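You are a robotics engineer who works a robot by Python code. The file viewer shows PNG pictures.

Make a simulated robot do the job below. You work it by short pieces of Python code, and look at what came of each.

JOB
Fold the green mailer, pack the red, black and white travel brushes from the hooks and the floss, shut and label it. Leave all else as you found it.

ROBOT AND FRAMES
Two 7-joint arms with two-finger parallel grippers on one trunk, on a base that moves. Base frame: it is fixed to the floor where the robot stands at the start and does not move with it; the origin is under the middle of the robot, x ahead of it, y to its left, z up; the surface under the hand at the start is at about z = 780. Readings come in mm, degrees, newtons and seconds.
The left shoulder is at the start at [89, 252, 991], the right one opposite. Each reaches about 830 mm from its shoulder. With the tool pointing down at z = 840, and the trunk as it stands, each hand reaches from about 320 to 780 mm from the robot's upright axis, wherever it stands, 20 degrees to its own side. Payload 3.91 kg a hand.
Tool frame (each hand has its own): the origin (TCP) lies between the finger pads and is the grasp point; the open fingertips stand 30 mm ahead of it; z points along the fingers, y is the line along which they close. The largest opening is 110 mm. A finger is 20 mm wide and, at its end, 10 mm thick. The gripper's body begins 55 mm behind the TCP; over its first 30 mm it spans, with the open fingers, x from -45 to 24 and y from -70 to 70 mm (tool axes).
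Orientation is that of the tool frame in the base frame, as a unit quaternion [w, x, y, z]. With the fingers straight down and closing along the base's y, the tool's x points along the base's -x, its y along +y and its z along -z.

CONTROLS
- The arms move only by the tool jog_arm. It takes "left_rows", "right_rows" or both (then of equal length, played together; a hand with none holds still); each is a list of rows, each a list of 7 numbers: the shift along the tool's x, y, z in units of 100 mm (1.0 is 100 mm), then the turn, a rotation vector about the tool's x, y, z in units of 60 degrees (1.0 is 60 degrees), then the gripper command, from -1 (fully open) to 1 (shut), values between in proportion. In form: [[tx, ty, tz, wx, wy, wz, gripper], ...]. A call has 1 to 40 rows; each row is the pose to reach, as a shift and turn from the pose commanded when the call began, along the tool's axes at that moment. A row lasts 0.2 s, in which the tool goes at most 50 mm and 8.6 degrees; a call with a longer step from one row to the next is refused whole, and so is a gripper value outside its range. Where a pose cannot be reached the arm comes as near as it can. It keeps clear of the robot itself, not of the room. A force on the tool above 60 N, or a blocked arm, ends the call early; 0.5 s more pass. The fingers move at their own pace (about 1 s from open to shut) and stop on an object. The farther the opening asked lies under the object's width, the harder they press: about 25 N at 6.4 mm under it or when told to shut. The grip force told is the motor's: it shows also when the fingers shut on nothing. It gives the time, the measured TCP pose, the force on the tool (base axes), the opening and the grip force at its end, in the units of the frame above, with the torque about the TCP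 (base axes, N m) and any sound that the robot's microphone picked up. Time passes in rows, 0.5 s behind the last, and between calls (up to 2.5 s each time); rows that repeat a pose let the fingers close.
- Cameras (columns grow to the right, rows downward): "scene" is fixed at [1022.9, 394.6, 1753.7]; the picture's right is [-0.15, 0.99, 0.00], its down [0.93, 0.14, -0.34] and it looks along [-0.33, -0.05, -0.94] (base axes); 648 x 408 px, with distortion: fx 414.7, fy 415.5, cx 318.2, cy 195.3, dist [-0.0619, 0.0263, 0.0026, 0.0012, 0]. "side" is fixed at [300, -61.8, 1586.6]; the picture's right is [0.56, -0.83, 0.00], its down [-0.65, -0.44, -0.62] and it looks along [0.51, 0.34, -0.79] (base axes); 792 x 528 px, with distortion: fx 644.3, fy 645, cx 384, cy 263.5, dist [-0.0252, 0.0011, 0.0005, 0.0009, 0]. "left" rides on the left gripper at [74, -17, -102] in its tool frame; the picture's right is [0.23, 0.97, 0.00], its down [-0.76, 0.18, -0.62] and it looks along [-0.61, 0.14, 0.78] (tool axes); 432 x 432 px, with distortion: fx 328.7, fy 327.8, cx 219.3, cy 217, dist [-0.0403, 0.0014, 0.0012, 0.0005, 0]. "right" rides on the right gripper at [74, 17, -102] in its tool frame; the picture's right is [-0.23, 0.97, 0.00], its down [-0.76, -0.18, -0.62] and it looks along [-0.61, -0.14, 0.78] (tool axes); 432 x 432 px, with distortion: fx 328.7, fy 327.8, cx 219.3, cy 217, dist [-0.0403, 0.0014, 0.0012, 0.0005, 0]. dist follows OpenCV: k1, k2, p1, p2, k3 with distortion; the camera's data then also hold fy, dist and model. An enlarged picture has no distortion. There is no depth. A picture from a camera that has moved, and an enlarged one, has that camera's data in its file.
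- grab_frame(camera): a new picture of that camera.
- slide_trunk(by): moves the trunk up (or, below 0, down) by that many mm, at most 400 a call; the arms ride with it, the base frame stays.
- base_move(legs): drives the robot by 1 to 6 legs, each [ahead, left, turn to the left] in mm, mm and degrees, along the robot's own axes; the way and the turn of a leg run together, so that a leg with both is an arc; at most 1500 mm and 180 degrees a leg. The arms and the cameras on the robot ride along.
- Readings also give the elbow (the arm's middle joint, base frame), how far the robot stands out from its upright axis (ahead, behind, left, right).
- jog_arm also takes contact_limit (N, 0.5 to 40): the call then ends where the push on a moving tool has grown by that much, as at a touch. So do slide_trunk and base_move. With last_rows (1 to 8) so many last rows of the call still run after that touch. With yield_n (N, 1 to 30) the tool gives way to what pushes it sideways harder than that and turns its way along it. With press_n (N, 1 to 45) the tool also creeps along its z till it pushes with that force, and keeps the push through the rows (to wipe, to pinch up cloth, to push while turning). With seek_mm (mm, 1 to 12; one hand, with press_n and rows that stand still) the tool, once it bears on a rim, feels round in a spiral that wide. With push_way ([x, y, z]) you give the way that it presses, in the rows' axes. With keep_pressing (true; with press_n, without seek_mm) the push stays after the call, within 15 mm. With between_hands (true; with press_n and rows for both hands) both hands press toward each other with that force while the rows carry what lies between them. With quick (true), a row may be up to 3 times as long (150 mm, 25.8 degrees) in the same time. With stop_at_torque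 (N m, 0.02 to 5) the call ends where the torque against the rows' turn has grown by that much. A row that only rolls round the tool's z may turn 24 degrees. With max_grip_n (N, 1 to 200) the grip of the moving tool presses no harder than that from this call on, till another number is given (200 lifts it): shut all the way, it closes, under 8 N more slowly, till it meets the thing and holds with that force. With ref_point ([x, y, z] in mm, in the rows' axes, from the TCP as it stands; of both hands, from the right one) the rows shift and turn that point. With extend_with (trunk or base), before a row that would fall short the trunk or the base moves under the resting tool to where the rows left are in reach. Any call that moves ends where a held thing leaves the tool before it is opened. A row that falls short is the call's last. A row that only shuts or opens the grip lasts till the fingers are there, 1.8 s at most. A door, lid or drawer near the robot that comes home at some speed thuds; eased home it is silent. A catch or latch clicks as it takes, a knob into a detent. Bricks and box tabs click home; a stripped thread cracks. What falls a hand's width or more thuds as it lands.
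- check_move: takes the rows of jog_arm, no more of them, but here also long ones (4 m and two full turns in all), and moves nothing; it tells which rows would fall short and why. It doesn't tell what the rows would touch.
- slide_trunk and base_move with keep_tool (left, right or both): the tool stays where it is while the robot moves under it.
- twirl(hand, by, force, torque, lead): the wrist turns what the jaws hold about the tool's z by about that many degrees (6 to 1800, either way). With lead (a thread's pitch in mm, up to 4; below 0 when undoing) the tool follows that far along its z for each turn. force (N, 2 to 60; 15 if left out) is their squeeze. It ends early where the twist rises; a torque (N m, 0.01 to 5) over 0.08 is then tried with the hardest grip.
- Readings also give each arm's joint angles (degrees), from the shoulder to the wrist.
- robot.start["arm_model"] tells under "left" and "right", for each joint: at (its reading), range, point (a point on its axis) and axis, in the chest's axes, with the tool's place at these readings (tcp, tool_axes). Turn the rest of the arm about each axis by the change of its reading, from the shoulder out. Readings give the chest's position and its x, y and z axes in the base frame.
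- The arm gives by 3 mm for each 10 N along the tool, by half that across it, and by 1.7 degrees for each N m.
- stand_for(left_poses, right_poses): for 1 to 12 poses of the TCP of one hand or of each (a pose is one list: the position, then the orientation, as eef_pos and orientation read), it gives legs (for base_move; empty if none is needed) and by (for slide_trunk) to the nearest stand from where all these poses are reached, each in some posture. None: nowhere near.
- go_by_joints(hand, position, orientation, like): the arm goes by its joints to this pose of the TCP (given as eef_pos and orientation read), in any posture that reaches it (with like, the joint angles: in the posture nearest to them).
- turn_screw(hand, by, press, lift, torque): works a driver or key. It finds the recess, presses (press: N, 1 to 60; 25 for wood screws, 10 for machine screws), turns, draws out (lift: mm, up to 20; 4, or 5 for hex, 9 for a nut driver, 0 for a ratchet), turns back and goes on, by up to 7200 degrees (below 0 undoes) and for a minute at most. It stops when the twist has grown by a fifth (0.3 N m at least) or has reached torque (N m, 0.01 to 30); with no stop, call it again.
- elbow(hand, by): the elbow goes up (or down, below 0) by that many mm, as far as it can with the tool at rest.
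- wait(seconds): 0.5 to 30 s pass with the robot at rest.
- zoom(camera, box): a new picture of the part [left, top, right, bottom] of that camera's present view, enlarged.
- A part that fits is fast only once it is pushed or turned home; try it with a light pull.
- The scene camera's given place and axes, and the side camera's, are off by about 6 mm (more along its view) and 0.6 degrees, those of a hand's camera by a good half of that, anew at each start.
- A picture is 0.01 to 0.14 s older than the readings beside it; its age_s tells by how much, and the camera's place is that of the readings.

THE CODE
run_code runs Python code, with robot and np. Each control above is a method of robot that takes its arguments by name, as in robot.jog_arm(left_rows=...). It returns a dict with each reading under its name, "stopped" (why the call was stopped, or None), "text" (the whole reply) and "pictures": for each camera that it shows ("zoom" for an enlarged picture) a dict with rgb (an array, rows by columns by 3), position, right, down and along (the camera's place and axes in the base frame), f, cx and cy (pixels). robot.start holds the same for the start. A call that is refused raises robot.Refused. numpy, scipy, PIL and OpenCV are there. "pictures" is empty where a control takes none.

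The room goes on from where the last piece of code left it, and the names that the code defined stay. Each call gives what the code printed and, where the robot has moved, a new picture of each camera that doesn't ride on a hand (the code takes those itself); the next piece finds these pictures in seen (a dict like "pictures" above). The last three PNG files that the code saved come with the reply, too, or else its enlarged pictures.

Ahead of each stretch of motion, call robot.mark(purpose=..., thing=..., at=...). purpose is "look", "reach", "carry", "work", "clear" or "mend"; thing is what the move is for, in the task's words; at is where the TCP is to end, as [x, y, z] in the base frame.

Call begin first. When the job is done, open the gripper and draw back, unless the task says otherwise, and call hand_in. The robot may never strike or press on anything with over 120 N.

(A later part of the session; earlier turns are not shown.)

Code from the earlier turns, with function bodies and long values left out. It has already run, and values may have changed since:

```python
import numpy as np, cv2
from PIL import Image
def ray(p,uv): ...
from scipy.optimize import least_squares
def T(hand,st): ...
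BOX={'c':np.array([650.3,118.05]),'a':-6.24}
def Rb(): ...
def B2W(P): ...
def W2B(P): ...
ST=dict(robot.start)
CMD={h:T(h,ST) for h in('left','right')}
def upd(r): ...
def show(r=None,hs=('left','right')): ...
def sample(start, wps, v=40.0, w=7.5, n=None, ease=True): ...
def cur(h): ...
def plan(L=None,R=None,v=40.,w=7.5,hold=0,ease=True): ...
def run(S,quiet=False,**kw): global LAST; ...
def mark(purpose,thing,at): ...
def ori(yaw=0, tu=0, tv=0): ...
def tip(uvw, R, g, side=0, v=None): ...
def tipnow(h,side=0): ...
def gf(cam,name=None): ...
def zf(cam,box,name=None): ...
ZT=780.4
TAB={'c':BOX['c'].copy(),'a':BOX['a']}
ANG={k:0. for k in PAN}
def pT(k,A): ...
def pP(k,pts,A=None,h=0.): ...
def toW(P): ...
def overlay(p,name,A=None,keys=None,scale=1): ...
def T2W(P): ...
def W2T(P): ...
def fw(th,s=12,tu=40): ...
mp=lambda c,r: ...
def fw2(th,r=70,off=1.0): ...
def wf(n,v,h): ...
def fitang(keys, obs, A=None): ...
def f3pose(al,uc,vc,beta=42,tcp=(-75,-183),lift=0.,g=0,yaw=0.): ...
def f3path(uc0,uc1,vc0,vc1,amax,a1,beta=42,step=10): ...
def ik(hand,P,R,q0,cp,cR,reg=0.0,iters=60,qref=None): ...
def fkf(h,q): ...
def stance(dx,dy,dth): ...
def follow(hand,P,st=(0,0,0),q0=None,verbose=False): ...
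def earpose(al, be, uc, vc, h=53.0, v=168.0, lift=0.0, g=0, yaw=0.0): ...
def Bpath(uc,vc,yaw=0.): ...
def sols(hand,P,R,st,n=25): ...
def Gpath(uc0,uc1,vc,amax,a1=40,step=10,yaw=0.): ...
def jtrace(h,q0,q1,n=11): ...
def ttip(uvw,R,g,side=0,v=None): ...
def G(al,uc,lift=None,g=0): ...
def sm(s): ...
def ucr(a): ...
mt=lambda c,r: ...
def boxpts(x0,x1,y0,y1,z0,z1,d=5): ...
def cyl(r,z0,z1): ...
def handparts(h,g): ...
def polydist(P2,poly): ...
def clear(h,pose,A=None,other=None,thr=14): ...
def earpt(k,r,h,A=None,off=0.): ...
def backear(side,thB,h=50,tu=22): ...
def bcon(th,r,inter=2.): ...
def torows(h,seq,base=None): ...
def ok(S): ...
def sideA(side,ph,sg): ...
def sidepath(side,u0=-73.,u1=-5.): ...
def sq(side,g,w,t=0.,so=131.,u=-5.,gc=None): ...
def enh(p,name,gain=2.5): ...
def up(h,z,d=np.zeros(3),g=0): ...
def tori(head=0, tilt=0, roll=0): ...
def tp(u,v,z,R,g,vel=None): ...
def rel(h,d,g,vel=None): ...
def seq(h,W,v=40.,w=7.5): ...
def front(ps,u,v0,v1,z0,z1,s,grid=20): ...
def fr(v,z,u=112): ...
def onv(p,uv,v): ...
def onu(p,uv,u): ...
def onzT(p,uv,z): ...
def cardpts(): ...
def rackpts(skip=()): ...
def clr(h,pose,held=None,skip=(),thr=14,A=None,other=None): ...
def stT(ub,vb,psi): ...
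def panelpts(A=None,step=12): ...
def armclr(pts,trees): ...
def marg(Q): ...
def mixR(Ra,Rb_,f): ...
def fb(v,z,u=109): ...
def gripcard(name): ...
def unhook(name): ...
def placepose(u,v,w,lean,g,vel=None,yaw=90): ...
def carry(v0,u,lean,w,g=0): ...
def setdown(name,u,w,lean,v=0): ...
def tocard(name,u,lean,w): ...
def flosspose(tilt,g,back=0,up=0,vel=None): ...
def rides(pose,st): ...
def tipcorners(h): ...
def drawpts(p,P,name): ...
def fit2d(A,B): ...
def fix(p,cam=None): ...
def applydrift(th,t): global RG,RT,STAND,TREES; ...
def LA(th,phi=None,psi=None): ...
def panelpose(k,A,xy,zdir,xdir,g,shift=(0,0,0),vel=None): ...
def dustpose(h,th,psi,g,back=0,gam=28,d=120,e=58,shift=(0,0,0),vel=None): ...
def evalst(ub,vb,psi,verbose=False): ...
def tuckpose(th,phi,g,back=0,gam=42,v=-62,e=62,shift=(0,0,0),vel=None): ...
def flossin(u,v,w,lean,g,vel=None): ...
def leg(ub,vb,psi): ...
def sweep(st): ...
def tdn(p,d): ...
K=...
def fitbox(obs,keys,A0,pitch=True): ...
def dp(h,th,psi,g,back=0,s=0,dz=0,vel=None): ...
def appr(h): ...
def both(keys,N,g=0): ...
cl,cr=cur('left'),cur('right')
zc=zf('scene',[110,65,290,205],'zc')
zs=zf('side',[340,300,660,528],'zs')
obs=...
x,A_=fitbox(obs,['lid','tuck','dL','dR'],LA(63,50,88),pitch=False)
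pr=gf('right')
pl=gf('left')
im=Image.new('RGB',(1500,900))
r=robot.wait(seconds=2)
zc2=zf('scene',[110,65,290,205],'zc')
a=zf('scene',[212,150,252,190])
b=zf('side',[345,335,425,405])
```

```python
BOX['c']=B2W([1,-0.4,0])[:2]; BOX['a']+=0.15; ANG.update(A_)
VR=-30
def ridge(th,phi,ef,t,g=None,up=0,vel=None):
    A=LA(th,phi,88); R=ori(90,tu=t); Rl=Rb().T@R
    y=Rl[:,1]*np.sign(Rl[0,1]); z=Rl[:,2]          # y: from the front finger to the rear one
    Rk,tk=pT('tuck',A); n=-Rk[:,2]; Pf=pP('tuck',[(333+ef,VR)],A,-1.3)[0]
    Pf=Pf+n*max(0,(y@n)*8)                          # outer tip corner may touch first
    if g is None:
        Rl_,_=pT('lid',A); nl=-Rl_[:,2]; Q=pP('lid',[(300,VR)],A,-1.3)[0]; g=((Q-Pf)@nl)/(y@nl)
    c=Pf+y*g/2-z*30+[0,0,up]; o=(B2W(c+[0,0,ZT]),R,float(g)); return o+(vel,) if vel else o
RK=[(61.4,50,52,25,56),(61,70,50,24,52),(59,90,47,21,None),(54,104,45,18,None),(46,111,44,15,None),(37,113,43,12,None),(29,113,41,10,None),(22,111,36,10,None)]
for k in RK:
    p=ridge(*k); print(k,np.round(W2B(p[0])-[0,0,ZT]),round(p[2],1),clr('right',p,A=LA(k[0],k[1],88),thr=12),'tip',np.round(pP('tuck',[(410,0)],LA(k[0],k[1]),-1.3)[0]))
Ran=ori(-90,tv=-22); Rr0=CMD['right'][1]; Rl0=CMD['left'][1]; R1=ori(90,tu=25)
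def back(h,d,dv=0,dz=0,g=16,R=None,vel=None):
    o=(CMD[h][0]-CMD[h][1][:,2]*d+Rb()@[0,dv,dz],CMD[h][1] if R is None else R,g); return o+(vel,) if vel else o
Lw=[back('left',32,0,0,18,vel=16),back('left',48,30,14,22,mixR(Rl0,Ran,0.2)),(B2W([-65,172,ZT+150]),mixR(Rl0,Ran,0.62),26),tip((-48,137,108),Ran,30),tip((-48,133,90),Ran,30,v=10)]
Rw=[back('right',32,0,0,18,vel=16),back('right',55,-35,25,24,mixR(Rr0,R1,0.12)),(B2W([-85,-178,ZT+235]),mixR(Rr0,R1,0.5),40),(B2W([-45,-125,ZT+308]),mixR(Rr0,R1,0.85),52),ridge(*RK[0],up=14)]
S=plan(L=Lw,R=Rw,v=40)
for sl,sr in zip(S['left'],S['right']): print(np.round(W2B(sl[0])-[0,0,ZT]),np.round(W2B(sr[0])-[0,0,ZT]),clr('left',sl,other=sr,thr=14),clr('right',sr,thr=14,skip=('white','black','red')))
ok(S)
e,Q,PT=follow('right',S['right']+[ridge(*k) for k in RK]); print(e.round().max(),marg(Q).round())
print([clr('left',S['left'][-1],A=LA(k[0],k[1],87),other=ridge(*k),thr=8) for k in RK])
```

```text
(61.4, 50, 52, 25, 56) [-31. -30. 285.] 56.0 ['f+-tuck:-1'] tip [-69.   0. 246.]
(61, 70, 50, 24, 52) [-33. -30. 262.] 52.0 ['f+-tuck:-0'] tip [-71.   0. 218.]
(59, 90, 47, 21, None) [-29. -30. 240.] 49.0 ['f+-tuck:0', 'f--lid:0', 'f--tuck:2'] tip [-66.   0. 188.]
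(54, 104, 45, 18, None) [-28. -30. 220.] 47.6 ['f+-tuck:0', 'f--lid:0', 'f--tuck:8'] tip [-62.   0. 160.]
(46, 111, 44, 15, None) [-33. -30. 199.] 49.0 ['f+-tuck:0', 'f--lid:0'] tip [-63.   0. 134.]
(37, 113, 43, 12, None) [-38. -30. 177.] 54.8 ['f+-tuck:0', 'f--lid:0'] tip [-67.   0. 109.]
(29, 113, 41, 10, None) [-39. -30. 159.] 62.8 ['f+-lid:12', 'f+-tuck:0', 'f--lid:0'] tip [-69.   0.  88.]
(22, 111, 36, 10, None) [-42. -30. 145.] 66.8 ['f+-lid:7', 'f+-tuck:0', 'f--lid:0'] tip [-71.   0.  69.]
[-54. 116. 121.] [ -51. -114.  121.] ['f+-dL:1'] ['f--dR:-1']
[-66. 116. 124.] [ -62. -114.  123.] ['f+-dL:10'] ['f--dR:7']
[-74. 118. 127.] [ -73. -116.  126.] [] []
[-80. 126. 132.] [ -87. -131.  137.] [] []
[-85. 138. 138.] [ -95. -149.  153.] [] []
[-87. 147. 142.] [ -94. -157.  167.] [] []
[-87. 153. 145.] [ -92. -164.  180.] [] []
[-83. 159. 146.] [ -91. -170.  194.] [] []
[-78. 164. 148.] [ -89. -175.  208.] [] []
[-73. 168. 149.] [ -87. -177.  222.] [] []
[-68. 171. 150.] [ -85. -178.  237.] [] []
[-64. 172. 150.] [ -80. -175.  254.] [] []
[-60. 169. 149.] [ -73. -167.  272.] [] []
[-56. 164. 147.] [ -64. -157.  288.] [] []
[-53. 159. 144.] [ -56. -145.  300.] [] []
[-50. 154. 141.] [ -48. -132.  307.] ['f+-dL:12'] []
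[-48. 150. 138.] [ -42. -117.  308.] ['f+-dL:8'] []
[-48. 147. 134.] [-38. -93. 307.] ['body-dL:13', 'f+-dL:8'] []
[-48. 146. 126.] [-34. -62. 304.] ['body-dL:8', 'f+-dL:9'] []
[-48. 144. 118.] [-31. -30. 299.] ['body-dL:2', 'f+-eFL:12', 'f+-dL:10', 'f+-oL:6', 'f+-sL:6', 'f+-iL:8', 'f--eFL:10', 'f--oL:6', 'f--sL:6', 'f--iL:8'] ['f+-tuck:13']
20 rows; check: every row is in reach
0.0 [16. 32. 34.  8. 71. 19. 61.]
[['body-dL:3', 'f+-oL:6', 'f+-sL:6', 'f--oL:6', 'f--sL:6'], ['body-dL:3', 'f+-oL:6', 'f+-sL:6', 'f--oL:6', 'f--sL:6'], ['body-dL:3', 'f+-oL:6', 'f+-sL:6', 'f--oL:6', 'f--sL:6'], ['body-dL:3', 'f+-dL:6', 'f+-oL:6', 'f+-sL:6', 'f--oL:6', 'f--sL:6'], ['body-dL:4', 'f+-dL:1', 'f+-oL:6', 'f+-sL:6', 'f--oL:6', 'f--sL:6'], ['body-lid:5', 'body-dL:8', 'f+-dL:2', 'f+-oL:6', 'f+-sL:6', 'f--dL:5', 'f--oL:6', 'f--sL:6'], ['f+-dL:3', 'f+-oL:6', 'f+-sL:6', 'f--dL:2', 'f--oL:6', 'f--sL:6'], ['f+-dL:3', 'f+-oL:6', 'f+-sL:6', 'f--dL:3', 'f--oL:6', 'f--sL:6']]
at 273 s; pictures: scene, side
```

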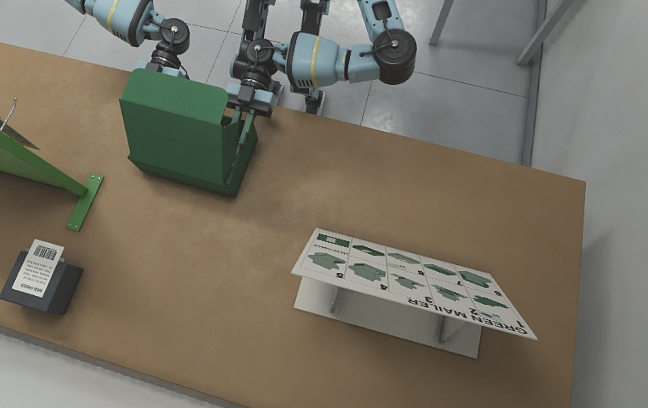

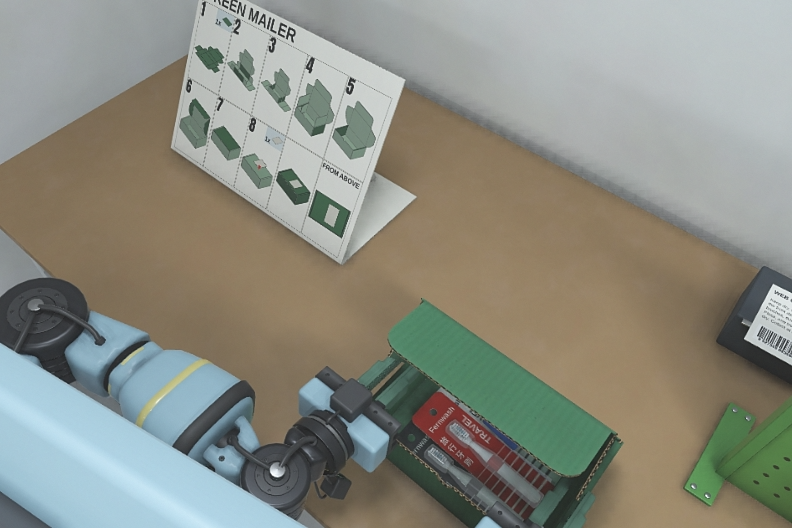

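```python
RK=[(61.4,50,50,25,54),(61,70,48,24,48),(59,90,45,22,None),(54,104,43,22,None),(46,111,42,25,None),(37,113,42,31,None),(29,113,41,37,None),(22,111,39,42,None)]
for k in RK:
    p=ridge(*k); print(k,np.round(W2B(p[0])-[0,0,ZT]),round(p[2],1),clr('right',p,A=LA(k[0],k[1],88),thr=14))
Ran=ori(-90,tv=-27)
Lw=[back('left',34,0,0,18,vel=16),back('left',50,30,14,22,mixR(Rl0,Ran,0.2)),(B2W([-65,176,ZT+150]),mixR(Rl0,Ran,0.62),26),tip((-48,138,106),Ran,30),tip((-48,133,88),Ran,30,v=10),tip((-48,132.5,79.5),Ran,30,v=5)]
Rw=[back('right',34,0,0,18,vel=16),back('right',56,-35,25,24,mixR(Rr0,R1,0.12)),(B2W([-85,-178,ZT+235]),mixR(Rr0,R1,0.5),40),(B2W([-45,-125,ZT+308]),mixR(Rr0,R1,0.85),52),ridge(*RK[0],up=12)]
S=plan(L=Lw,R=Rw,v=40)
print([c for sl,sr in zip(S['left'],S['right']) for c in([x for x in clr('left',sl,other=sr,thr=9) if 'L:' not in x or 'dL' in x],clr('right',sr,thr=9,skip=('white','black','red'))) if c])
if ok(S):
    mark('reach','tuck flap of the green mailer',S['right'][-1][0]); r=run(S)
    pr=gf('right','r'); pl=gf('left','l'); zc=zf('scene',[110,65,290,205],'zc'); overlay(zc,'o1',keys=['lid','tuck','oL','oR']); overlay(pr,'o2',keys=K,scale=2); overlay(pl,'o3',keys=K,scale=2)
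```

```text
(61.4, 50, 50, 25, 54) [-30. -30. 284.] 54.0 ['f+-tuck:-1']
(61, 70, 48, 24, 48) [-33. -30. 262.] 48.0 ['f+-tuck:-0']
(59, 90, 45, 22, None) [-28. -30. 241.] 46.9 ['f+-tuck:0', 'f--lid:0', 'f--tuck:1']
(54, 104, 43, 22, None) [-31. -30. 222.] 44.7 ['f+-tuck:0', 'f--lid:0', 'f--tuck:5']
(46, 111, 42, 25, None) [-41. -30. 202.] 43.3 ['f+-tuck:0', 'f--lid:0', 'f--tuck:9']
(37, 113, 42, 31, None) [-55. -30. 180.] 43.6 ['f+-tuck:0', 'f--lid:0', 'f--tuck:12']
(29, 113, 41, 37, None) [-66. -30. 161.] 43.3 ['f+-tuck:0', 'f--lid:0', 'f--tuck:13']
(22, 111, 39, 42, None) [-74. -30. 144.] 42.5 ['f+-tuck:0', 'f--lid:0']
[['f+-dL:1'], ['f--dR:-1'], ['f--dR:6'], ['body-dL:9'], ['body-dL:8']]
22 rows; check: every row is in reach
t 277.7 stopped: None {"left joints allow a turn about the tool's z of": [120.0, -240.0], "right joints allow a turn about the tool's z of": [200.0, -140.0], 'stops so far': '1, the hardest at 72 N'}
  left box [-47.6 145.6 890. ] err [ 0.4 -0.5  3.4] 0.5 F [-0.2 -0.1  6.2] gap 30.6 0.1 q [ 142   36 -103   82  124  -70  -51]
  right box [ -29.1  -29.9 1077.1] err [0.6 0.1 0.7] 0.2 F [-0.4  0.7  0.5] gap 54.2 0.1 q [152   9 -84  68  89 -97 -30]
at 278 s; pictures: scene, side, o1.png, o2.png, o3.png
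```

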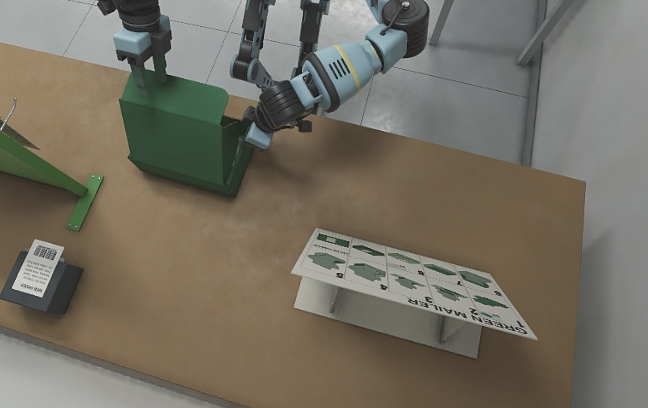

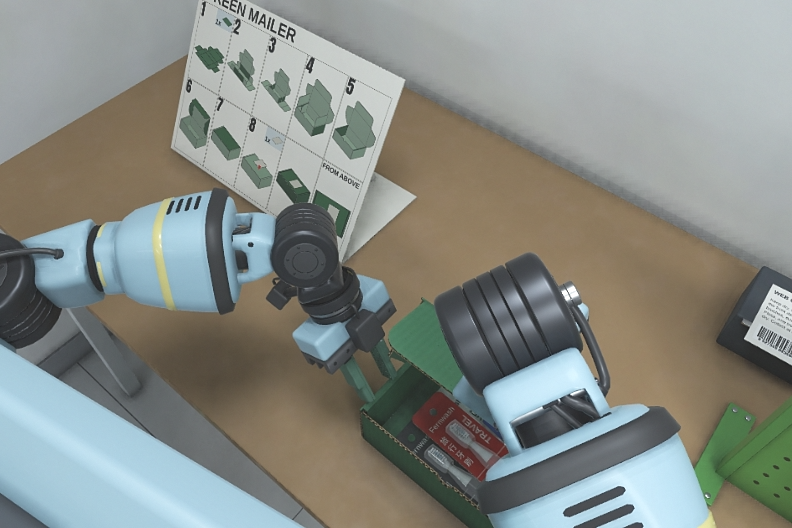

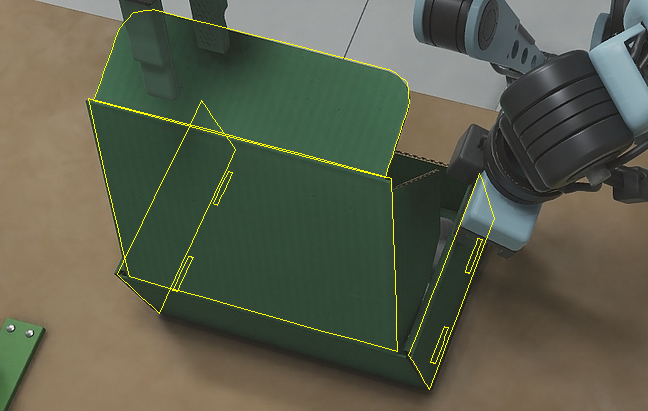

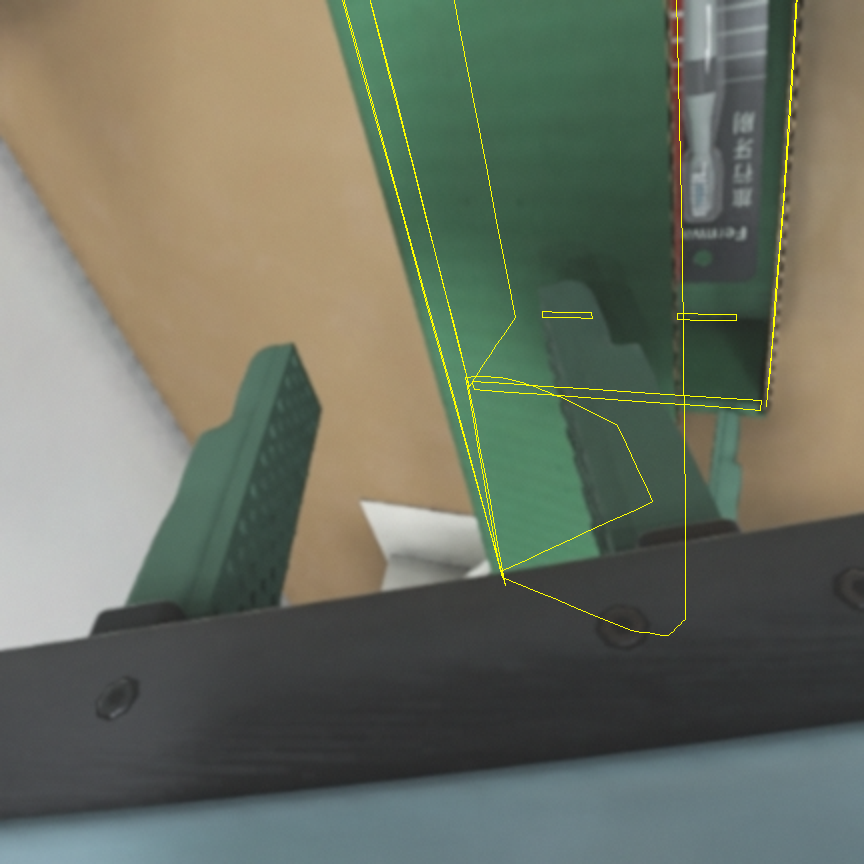

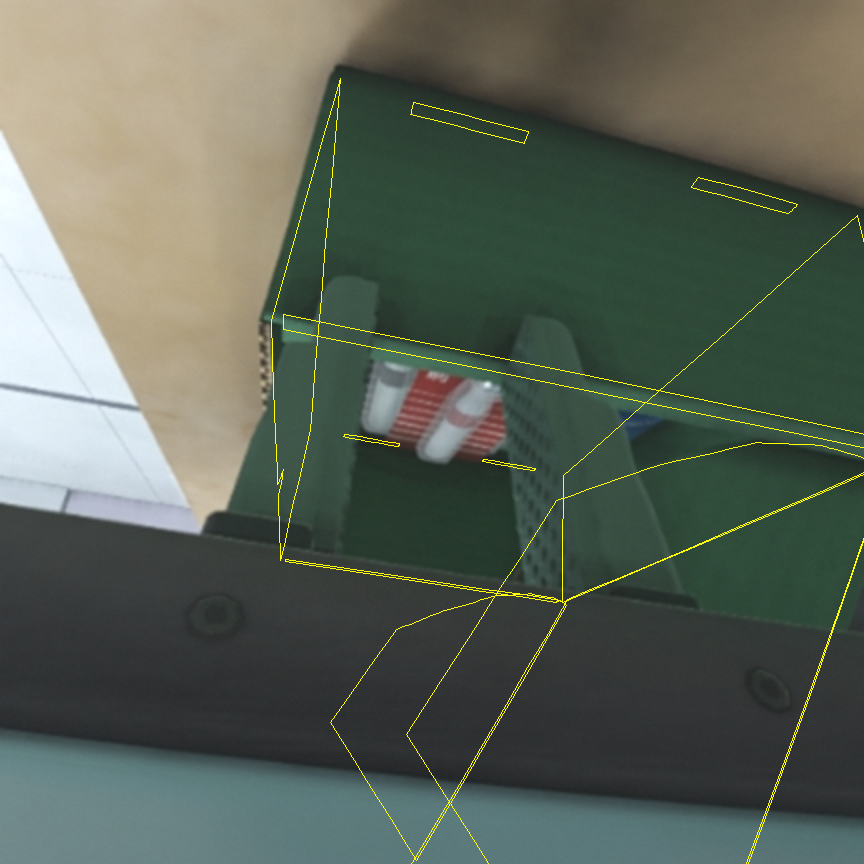

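```python
Rw=[ridge(*RK[0],vel=10)]+[ridge(*k) for k in RK[1:6]]
SR=sample(cur('right'),Rw,11,6); a0=cur('left'); a1=tip((-48,132,76),Ran,30)
S={'right':SR,'left':[a1]*len(SR)}
if ok(S):
    mark('work','tuck flap and lid of the green mailer',SR[-1][0]); r=run(S); print(ST['right_torque'])
    A_=LA(37,113,88); pr=gf('right','r'); pl=gf('left','l'); zc=zf('scene',[110,65,290,205],'zc'); overlay(zc,'o1',A=A_,keys=['lid','tuck','oL','oR']); overlay(pr,'o2',A=A_,keys=['lid','tuck','F'],scale=2); overlay(pl,'o3',A=A_,keys=['lid','tuck','F','dL'],scale=2)
```

```text
13 rows; check: every row is in reach
t 280.6 stopped: None {"left joints allow a turn about the tool's z of": [120.0, -240.0], "right joints allow a turn about the tool's z of": [200.0, -160.0], 'stops so far': '1, the hardest at 72 N'}
  right box [-57.2 -31.6 961.2] err [-2.3 -1.6  0.5] 0.1 F [-2.1 -2.3  2.5] gap 43.4 0.9 q [144  17 -90  94  77 -87 -12]
  left box [-47.5 145.6 889.3] err [0.5 0.  6.2] 1.1 F [ 0.3 -1.2 10. ] gap 30.9 0.5 q [ 141   37 -103   83  123  -69  -51]
[-0.06, 0.04, 0.05]
at 281 s; pictures: scene, side, o1.png, o2.png, o3.png
```

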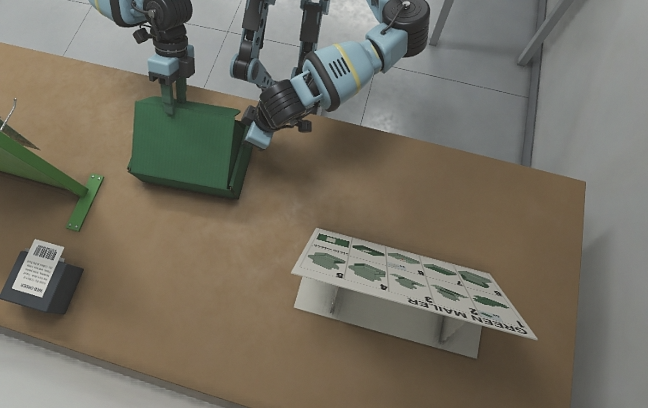

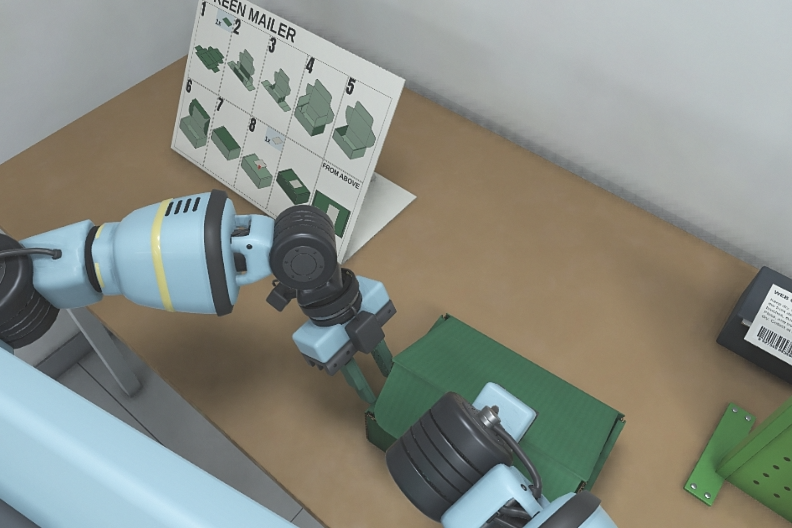

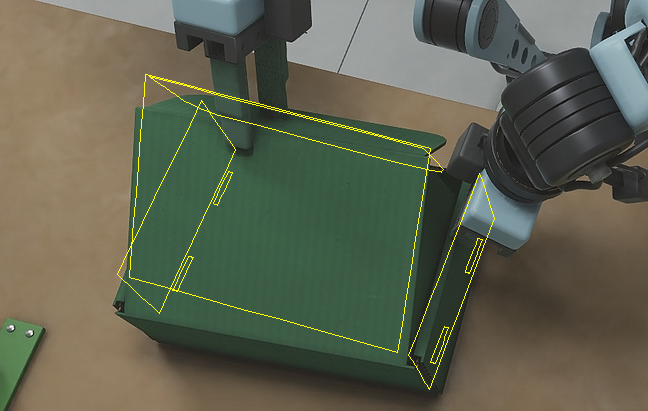

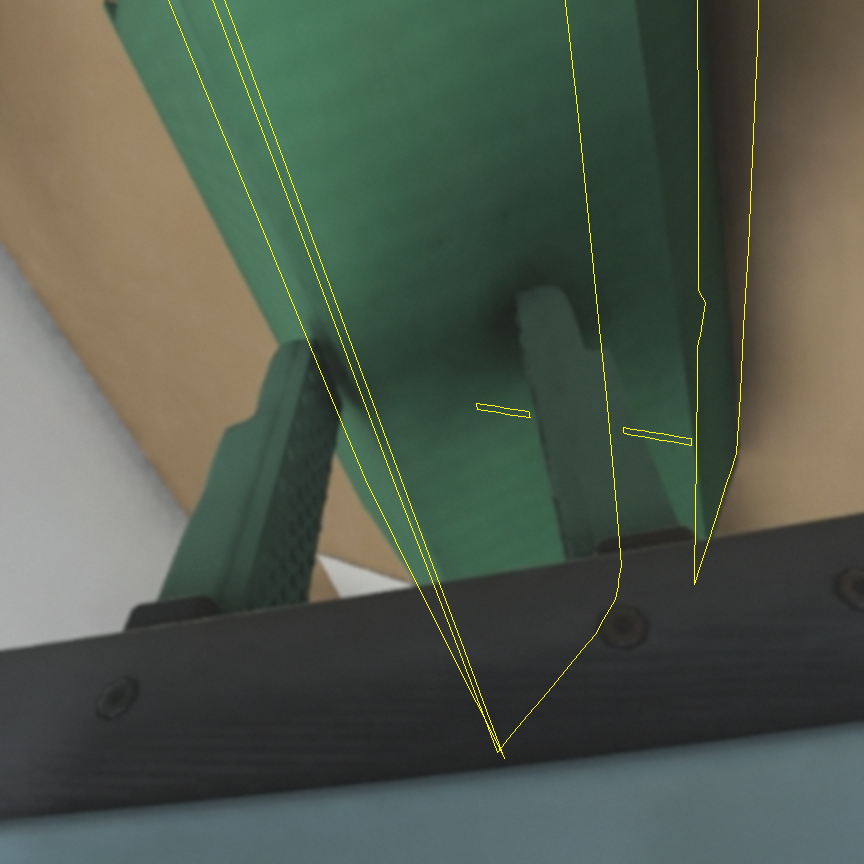

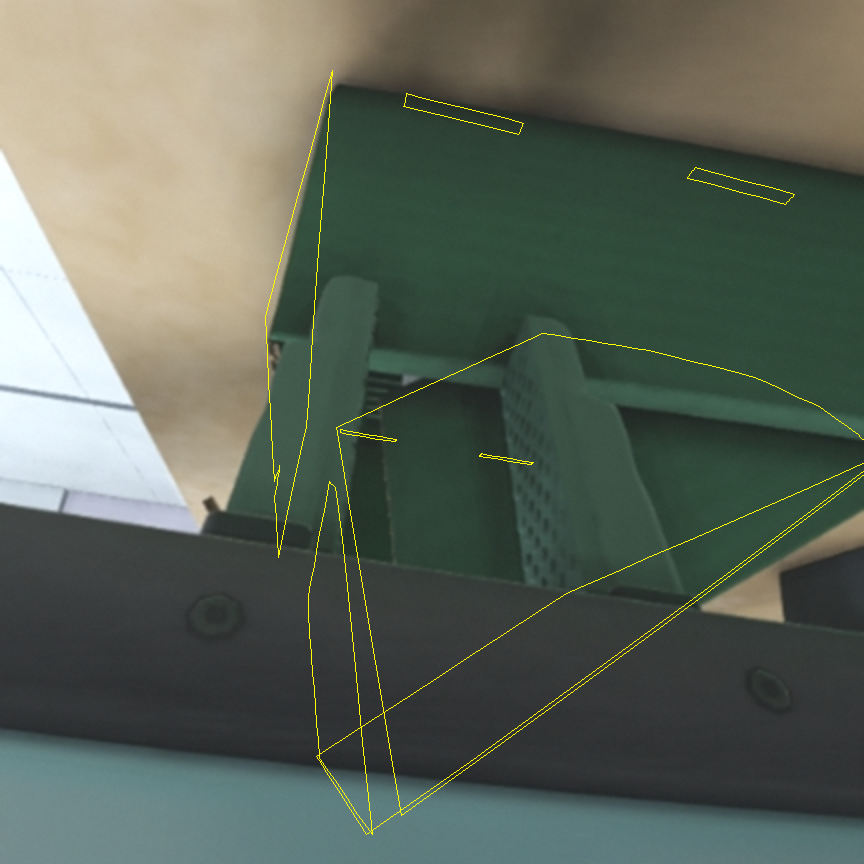

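```python
zs=zf('side',[340,300,660,528],'zs'); zc=zf('scene',[110,65,290,205],'zc'); Image.fromarray(np.clip(pr['rgb']*1.6,0,255).astype(np.uint8)).resize((864,864),Image.BICUBIC).save('r.png')
```

```text
at 281 s; pictures: zs.png, zc.png, r.png
```

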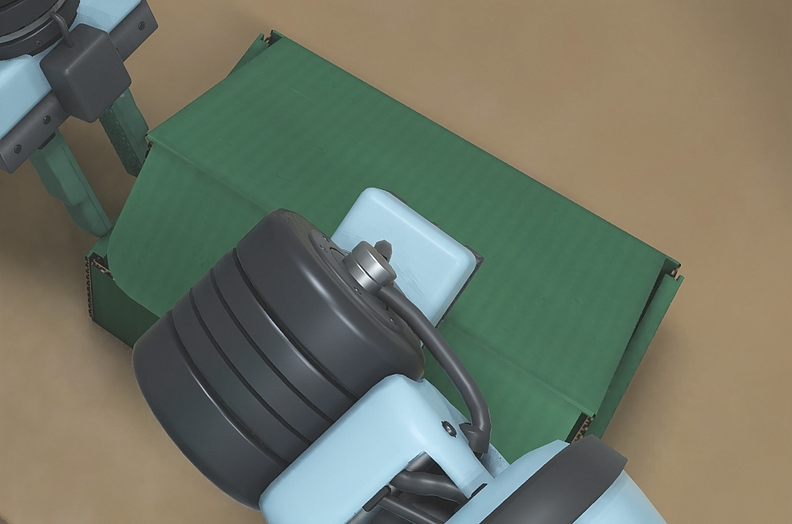

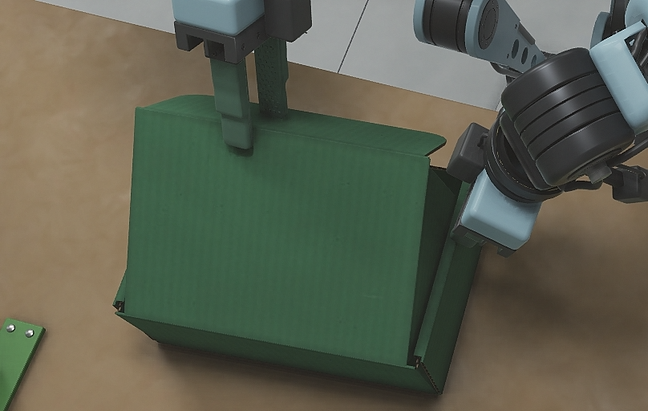

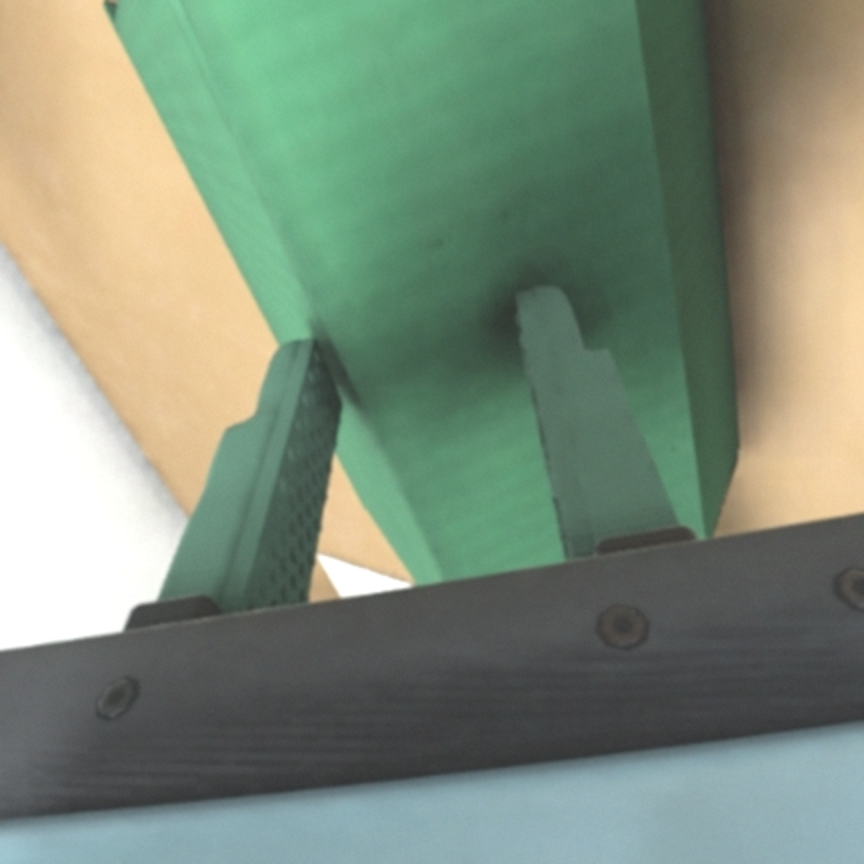

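```python
obs=[(zc,(136,108),'lid',(333,-117.5)),(zc,(429,156),'lid',(333,117.5)),(zc,(441,394),'oL',(85.5,128.5)),(zc,(160,343),'oR',(85.5,-128.5)),(zc,(196,95),'tuck',(410,-93)),(zc,(431,134),'tuck',(410,93)),
     (zs,(149,135),'lid',(333,117.5)),(zs,(594,415),'lid',(333,-117.5)),(zs,(682,278),'oR',(85.5,-212)),(zs,(263,36),'oL',(85.5,212)),(zs,(92,318),'oL',(-85.5,128.5)),(zs,(86,257),'oL',(-85.5,212)),(zs,(110,277),'tuck',(404,107)),
     (pl,(169,43),'oL',(-85.5,128.5))]
x,A_=fitbox(obs,['lid','tuck'],LA(38,92,88),pitch=False); th_=180-ANG['B']-A_['lid']; print('theta',th_)
BOX['c']=B2W([x[0],x[1],0])[:2]; BOX['a']+=x[2]; ANG.update(A_); print(W2T(np.r_[BOX['c'],0]),BOX['a']-TAB['a'])
print('tuck tip',pP('tuck',[(410,0)],ANG,-1.3),'crease',pP('lid',[(333,0)],ANG,-1.3))
for s in(1,-1):
    P=tipnow('right',s); out=[]
    for k in('tuck','lid'):
        Rk,tk=pT(k,ANG); out.append((k,np.round((P-tk)@Rk,1)))
    print(s,P,out)
print('anchor',tipnow('left',1),tipnow('left',-1))
overlay(pr,'o2',keys=['lid','tuck','F'],scale=2); overlay(zs,'o1',keys=['lid','tuck','F','oL','oR'])
```

```text
du,dv,yaw,pitch [16.   1.4  5.9  0. ] {'lid': np.float64(57.2), 'tuck': np.float64(84.2)} res [ 4.   4.1  1.1  3.7 11.4  3.8  2.   1.3  3.4  0.9  2.2  2.6  4.5  1.1]
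theta 33.84328369856923
[   7.5 -106.7    0. ] 4.951860098342643
tuck tip [[-102.2    0.   117.9]] crease [[-51.3   0.  177.4]]
1 [-79.3 -25.  143.9] [('tuck', array([375.4, -25. ,  -0.3])), ('lid', array([337.6, -25. ,  42.1]))]
-1 [-42.3 -28.9 166.3] [('tuck', array([334.5, -28.9,  13.9])), ('lid', array([319.3, -28.9,   2.9]))]
anchor [-33.9 134.6  82.5] [-64.7 137.6  82.1]
at 281 s; pictures: o2.png, o1.png
```

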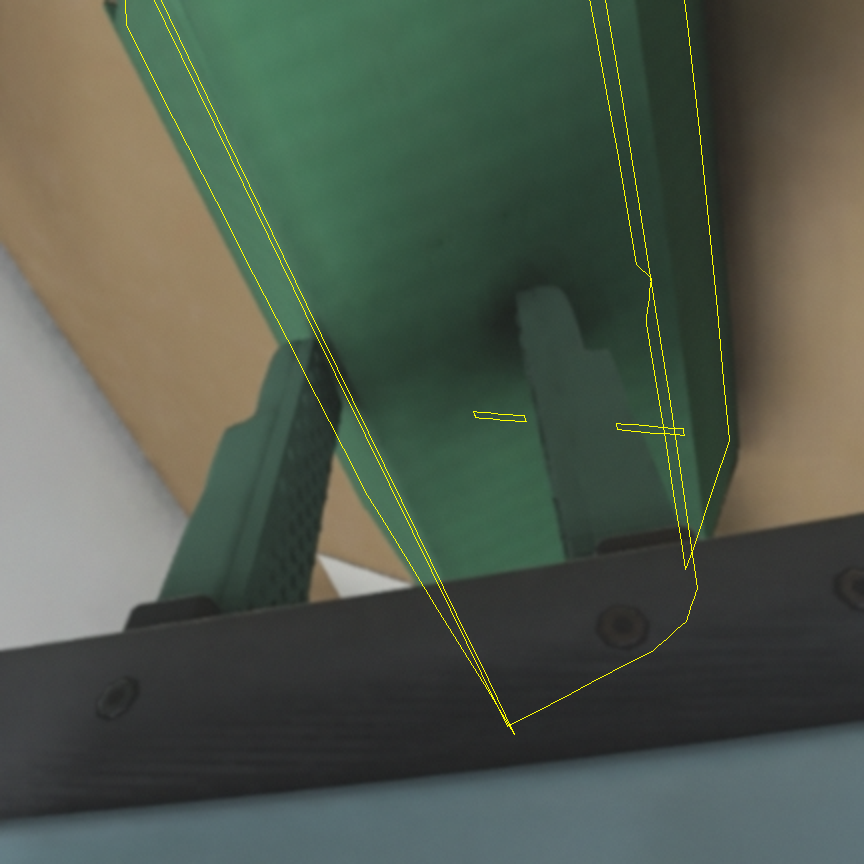

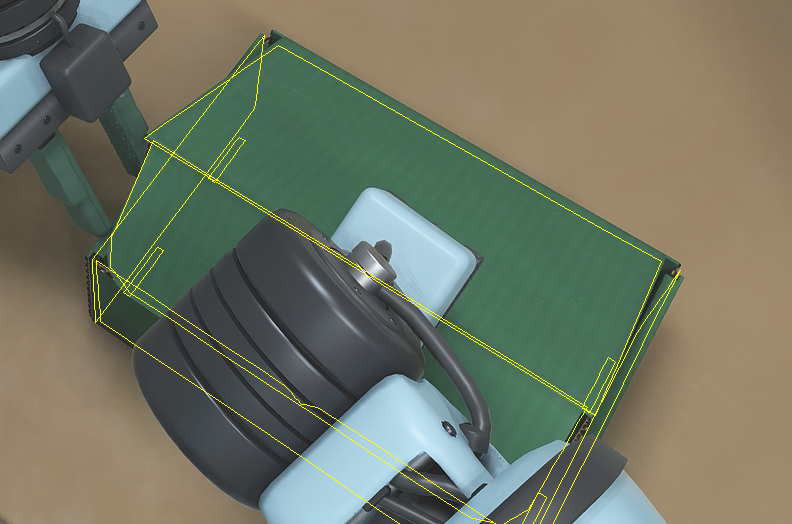

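```python
obs2=[o for o in obs if not(o[0] is zc and o[2]=='tuck')]+[(zs,(274,32),'B',(167.2,125.5)),(zs,(680,263),'B',(167.2,-125.5)),(zc,(115,313),'B',(167.2,-125.5)),(zc,(420,371),'B',(167.2,125.5)),(zc,(445,141),'tuck',(404,107))]
x,A_=fitbox(obs2,['B','lid','tuck'],ANG,pitch=False); th_=180-A_['B']-A_['lid']; print('theta',th_)
BOX['c']=B2W([x[0],x[1],0])[:2]; BOX['a']+=x[2]; ANG.update(A_)
# tuck angle from its free edge in the right camera
def edgefit(p,pxs,k,key,line):
    def f(a):
        A=dict(ANG); A[key]=a[0]; P=toW(pP(k,line,A,-1.3)); out=[]
        for px in pxs:
            t,v=ray(p,px); n=np.cross(v[0],P[1]-P[0]); out.append((P[0]-t)@n/np.linalg.norm(n))
        return out
    s=least_squares(f,[ANG[key]]); return s.x[0],s.fun
print(edgefit(pr,[(318.5,5),(333,135),(349.5,265)],'tuck','tuck',[(410,-90),(410,90)]))
print('tuck tip',pP('tuck',[(410,0)],ANG,-1.3),'crease',pP('lid',[(333,0)],ANG,-1.3),'hinge',pP('lid',[(167.2,0)],ANG))
for s in(1,-1):
    P=tipnow('right',s); print(s,P,[(k,np.round((P-pT(k,ANG)[1])@pT(k,ANG)[0],1)) for k in('tuck','lid')])
overlay(pr,'o2',keys=['lid','tuck','F'],scale=2); overlay(zs,'o1',keys=['lid','tuck','F','oL','oR','B'])
```

```text
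du,dv,yaw,pitch [-1.4  0.7 -0.4 -0. ] {'B': np.float64(84.6), 'lid': np.float64(63.9), 'tuck': np.float64(80.6)} res [0.9 1.3 0.7 2.4 2.2 1.2 1.9 0.8 1.5 1.2 3.9 1.9 1.2 0.4 1.  4.3 1.4]
theta 31.483256554954707
(np.float64(78.58061734696332), array([ 0.9, -0.4, -0.5]))
tuck tip [[-100.7    0.   112.8]] crease [[-48.7   0.  171.3]] hinge [[92.   0.  83.6]]
1 [-77.8 -26.3 143.9] [('tuck', array([371.5, -26.3,  -4.3])), ('lid', array([343.5, -26.3,  37.3]))]
-1 [-40.8 -29.9 166.3] [('tuck', array([330.4, -29.9,   9.1])), ('lid', array([323.6, -29.9,  -1.1]))]
at 281 s; pictures: o2.png, o1.png
```

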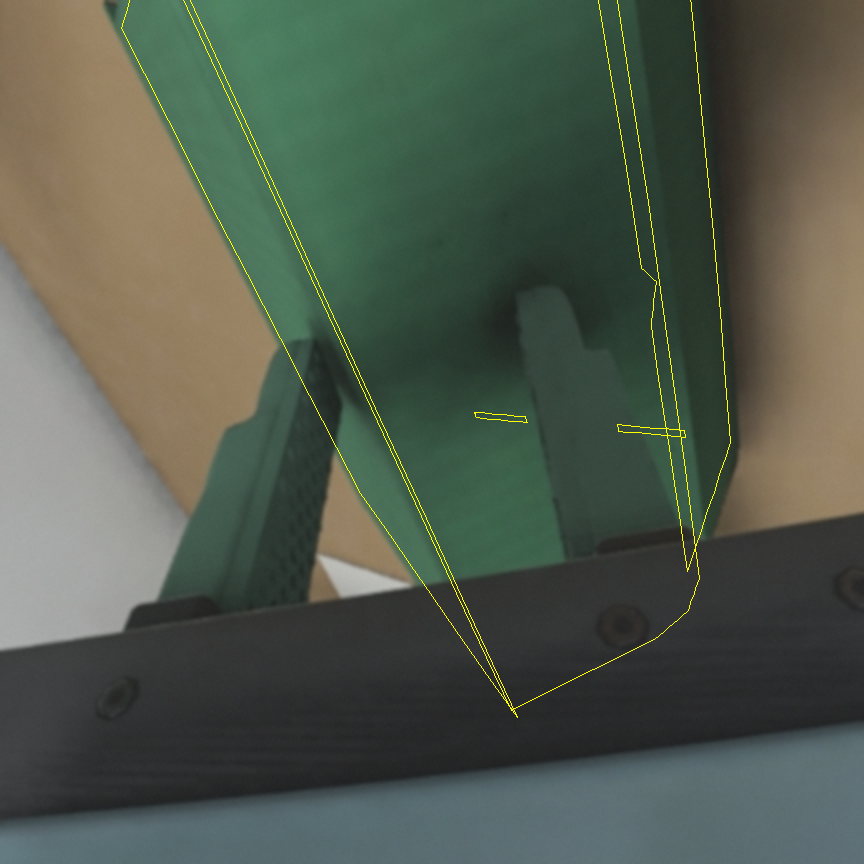

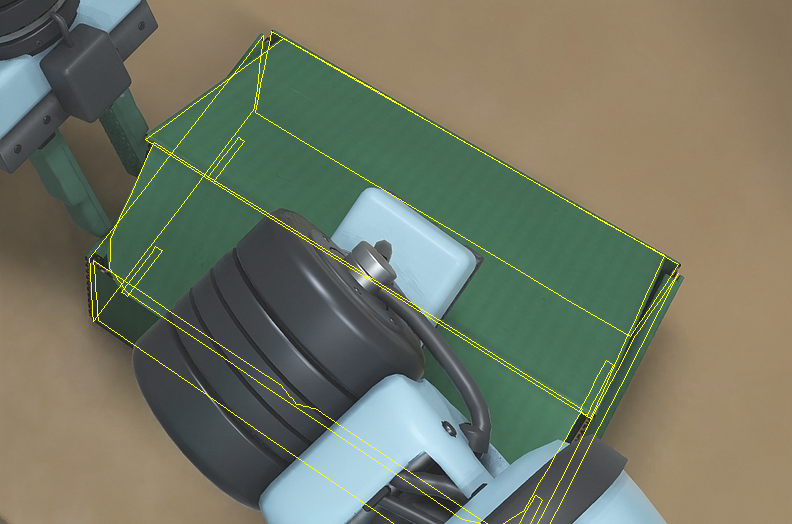

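```python
ANG['tuck']=79.5
def span(th,phi,ef,dr,v,vel=None,dg=0):
    A=LA(th,phi,88); Pf=pP('tuck',[(333+ef,v)],A,-1.3)[0]; Pr=pP('lid',[(167.2+dr,v)],A,-1.3)[0]
    d=Pr-Pf; g=np.linalg.norm(d); t=np.degrees(np.arctan2(d[2],d[0])); R=ori(90,tu=t)
    o=(B2W((Pf+Pr)/2+[0,0,ZT])-R[:,2]*30,R,float(g+dg)); return o+(vel,) if vel else o
SK=[(32,79.5,47,138,-26),(32.5,80,56,116,-20),(32.5,83,62,96,-12),(32.5,94,63,90,-8),(32,106,63,85,-8)]
for k in SK:
    p=span(*k); print(k,np.round(W2B(p[0])-[0,0,ZT]),round(p[2],1),round(np.degrees(np.arcsin((Rb().T@p[1])[0,2])),1),clr('right',p,A=LA(k[0],k[1],88),thr=16,other=cur('left')),np.round(pP('tuck',[(410,0)],LA(k[0],k[1]),-1.3)[0]))
Wp=[span(*k) for k in SK]
SR=sample(cur('right'),Wp,7,4); print([round(s[2]) for s in SR])
S={'right':SR}
if ok(S):
    mark('work','tuck flap of the green mailer',SR[-1][0]); r=run(S); show(r,('left',))
    A_=LA(32,106,88); pr=gf('right','r'); zs=zf('side',[340,300,660,528],'zs'); zc=zf('scene',[110,65,290,205],'zc'); overlay(zc,'o1',A=A_,keys=['lid','tuck','oL','oR']); overlay(pr,'o2',A=A_,keys=['lid','tuck','F'],scale=2); overlay(zs,'o3',A=A_,keys=['lid','tuck','F','oL','oR'])
```

```text
(32, 79.5, 47, 138, -26) [-63. -26. 176.] 60.4 19.5 ['f+-tuck:0', 'f--lid:0'] [-102.    0.  116.]
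(32.5, 80, 56, 116, -20) [-51. -20. 169.] 82.8 10.3 ['f+-tuck:0', 'f--lid:0'] [-101.    0.  117.]
(32.5, 83, 62, 96, -12) [-41. -12. 161.] 100.6 6.1 ['f+-tuck:0', 'f--lid:0'] [-98.   0. 114.]
(32.5, 94, 63, 90, -8) [-36.  -8. 155.] 97.0 9.0 ['f+-tuck:0', 'f--lid:0'] [-86.   0. 106.]
(32, 106, 63, 85, -8) [-29.  -8. 150.] 89.8 11.9 ['f+-tuck:0', 'f--lid:0'] [-71.   0.  98.]
[47, 51, 55, 60, 69, 79, 87, 95, 100, 98, 94, 90]
12 rows; check: every row is in reach
t 283.6 stopped: None {"right joints allow a turn about the tool's z of": [210.0, -130.0], 'stops so far': '1, the hardest at 72 N'}
  right box [-32.6  -8.8 930.9] err [-3.2 -0.8  0.6] 0.1 F [-1.7 -0.3  3.6] gap 88.4 0.9 q [140   6 -89  65  91 -91 -36]
t 283.6 stopped: None {"right joints allow a turn about the tool's z of": [210.0, -130.0], 'stops so far': '1, the hardest at 72 N'}
  left box [-48.  149.  889.2] err [0.5 0.1 6.1] 1.2 F [-0.4  1.1 11.2] gap 30.9 0.3 q [ 141   37 -103   83  123  -69  -51]
at 284 s; pictures: scene, side, o1.png, o2.png, o3.png
```

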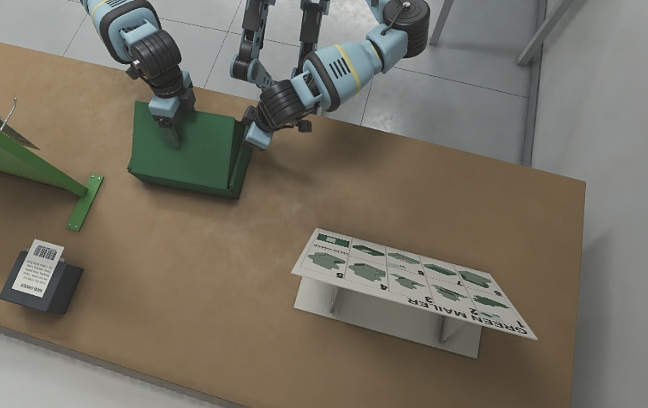

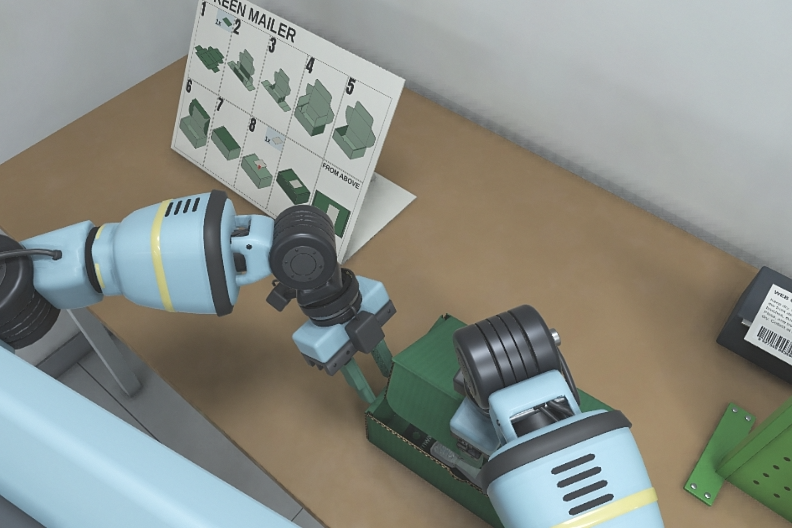

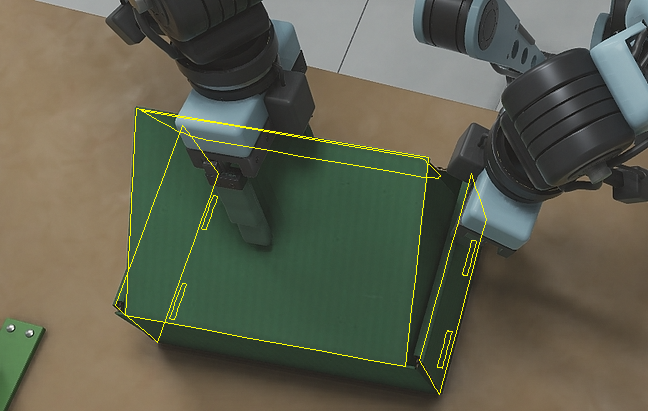

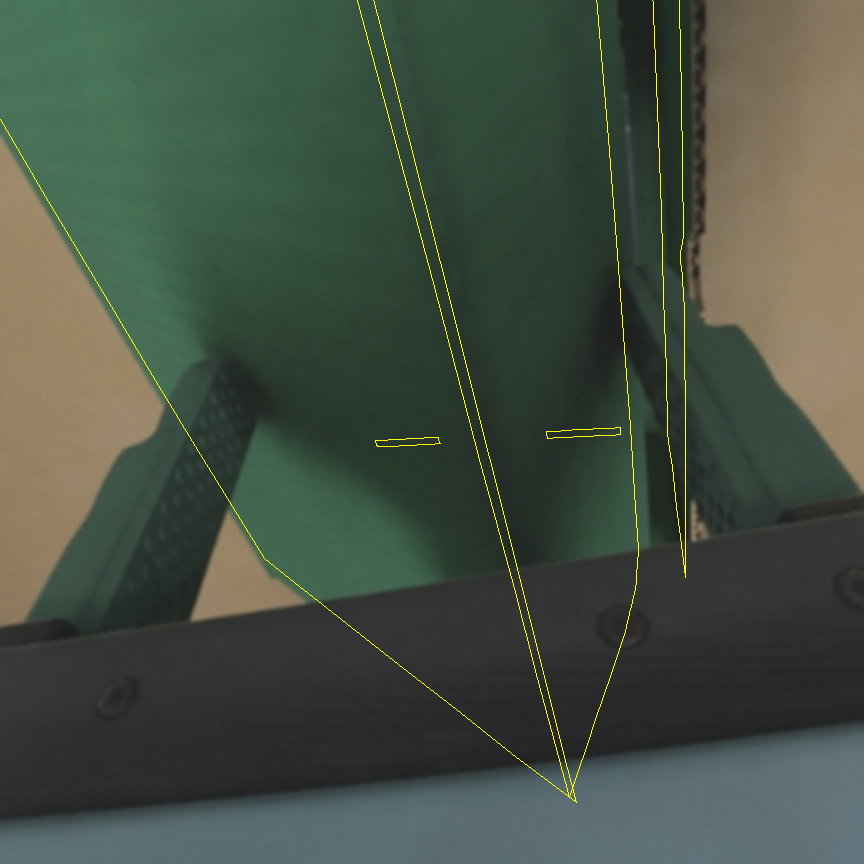

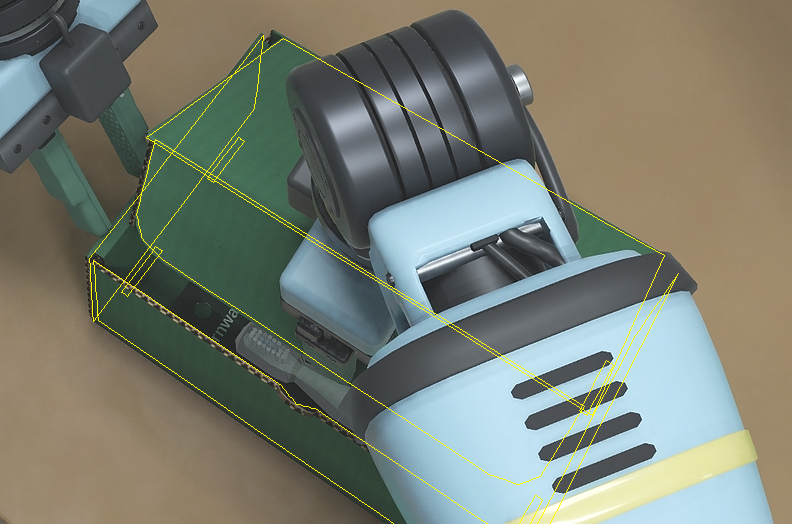

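```python
SK=[(28,106,62,84,-8),(24,104.5,55,82,-8),(19,100,43,80,-8)]
for k in SK:
    p=span(*k); print(k,np.round(W2B(p[0])-[0,0,ZT]),round(p[2],1),round(np.degrees(np.arcsin((Rb().T@p[1])[0,2])),1),clr('right',p,A=LA(k[0],k[1],88),thr=16,other=cur('left')),np.round(pP('tuck',[(410,0)],LA(k[0],k[1]),-1.3)[0]))
SR=sample(cur('right'),[span(*k) for k in SK],5,3); S={'right':SR}
if ok(S):
    mark('work','lid of the green mailer',SR[-1][0]); r=run(S); show(r,('left',))
    A_=LA(19,100,88); pr=gf('right','r'); zs=zf('side',[340,300,660,528],'zs'); zc=zf('scene',[110,65,290,205],'zc'); overlay(zc,'o1',A=A_,keys=['lid','oL','oR']); overlay(pr,'o2',A=A_,keys=['lid','F'],scale=2); overlay(zs,'o3',A=A_,keys=['lid','oL','oR'])
```

```text
(28, 106, 62, 84, -8) [-33.  -8. 142.] 90.0 14.9 ['f+-F:15', 'f+-tuck:0', 'f--lid:0'] [-72.   0.  86.]
(24, 104.5, 55, 82, -8) [-33.  -8. 137.] 90.0 13.6 ['f+-F:11', 'f+-tuck:0', 'f--lid:0'] [-73.   0.  75.]
(19, 100, 43, 80, -8) [-33.  -8. 133.] 90.9 9.9 ['f+-F:9', 'f+-lid:14', 'f+-tuck:0', 'f--lid:0'] [-78.   0.  62.]
5 rows; check: every row is in reach
t 285.1 stopped: None {"right joints allow a turn about the tool's z of": [210.0, -130.0], 'stops so far': '1, the hardest at 72 N'}
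  right box [-35.6 -10.1 918.3] err [-2.5 -2.1  5.2] 0.9 F [-3.7  0.1  7.2] gap 90.3 1.3 q [138   7 -90  66  92 -90 -35]
t 285.1 stopped: None {"right joints allow a turn about the tool's z of": [210.0, -130.0], 'stops so far': '1, the hardest at 72 N'}
  left box [-48.1 149.  889.2] err [0.4 0.1 6.1] 1.3 F [ 0.7  0.3 10.7] gap 30.9 0.4 q [ 141   37 -103   83  123  -69  -51]
at 285 s; pictures: scene, side, o1.png, o2.png, o3.png
```

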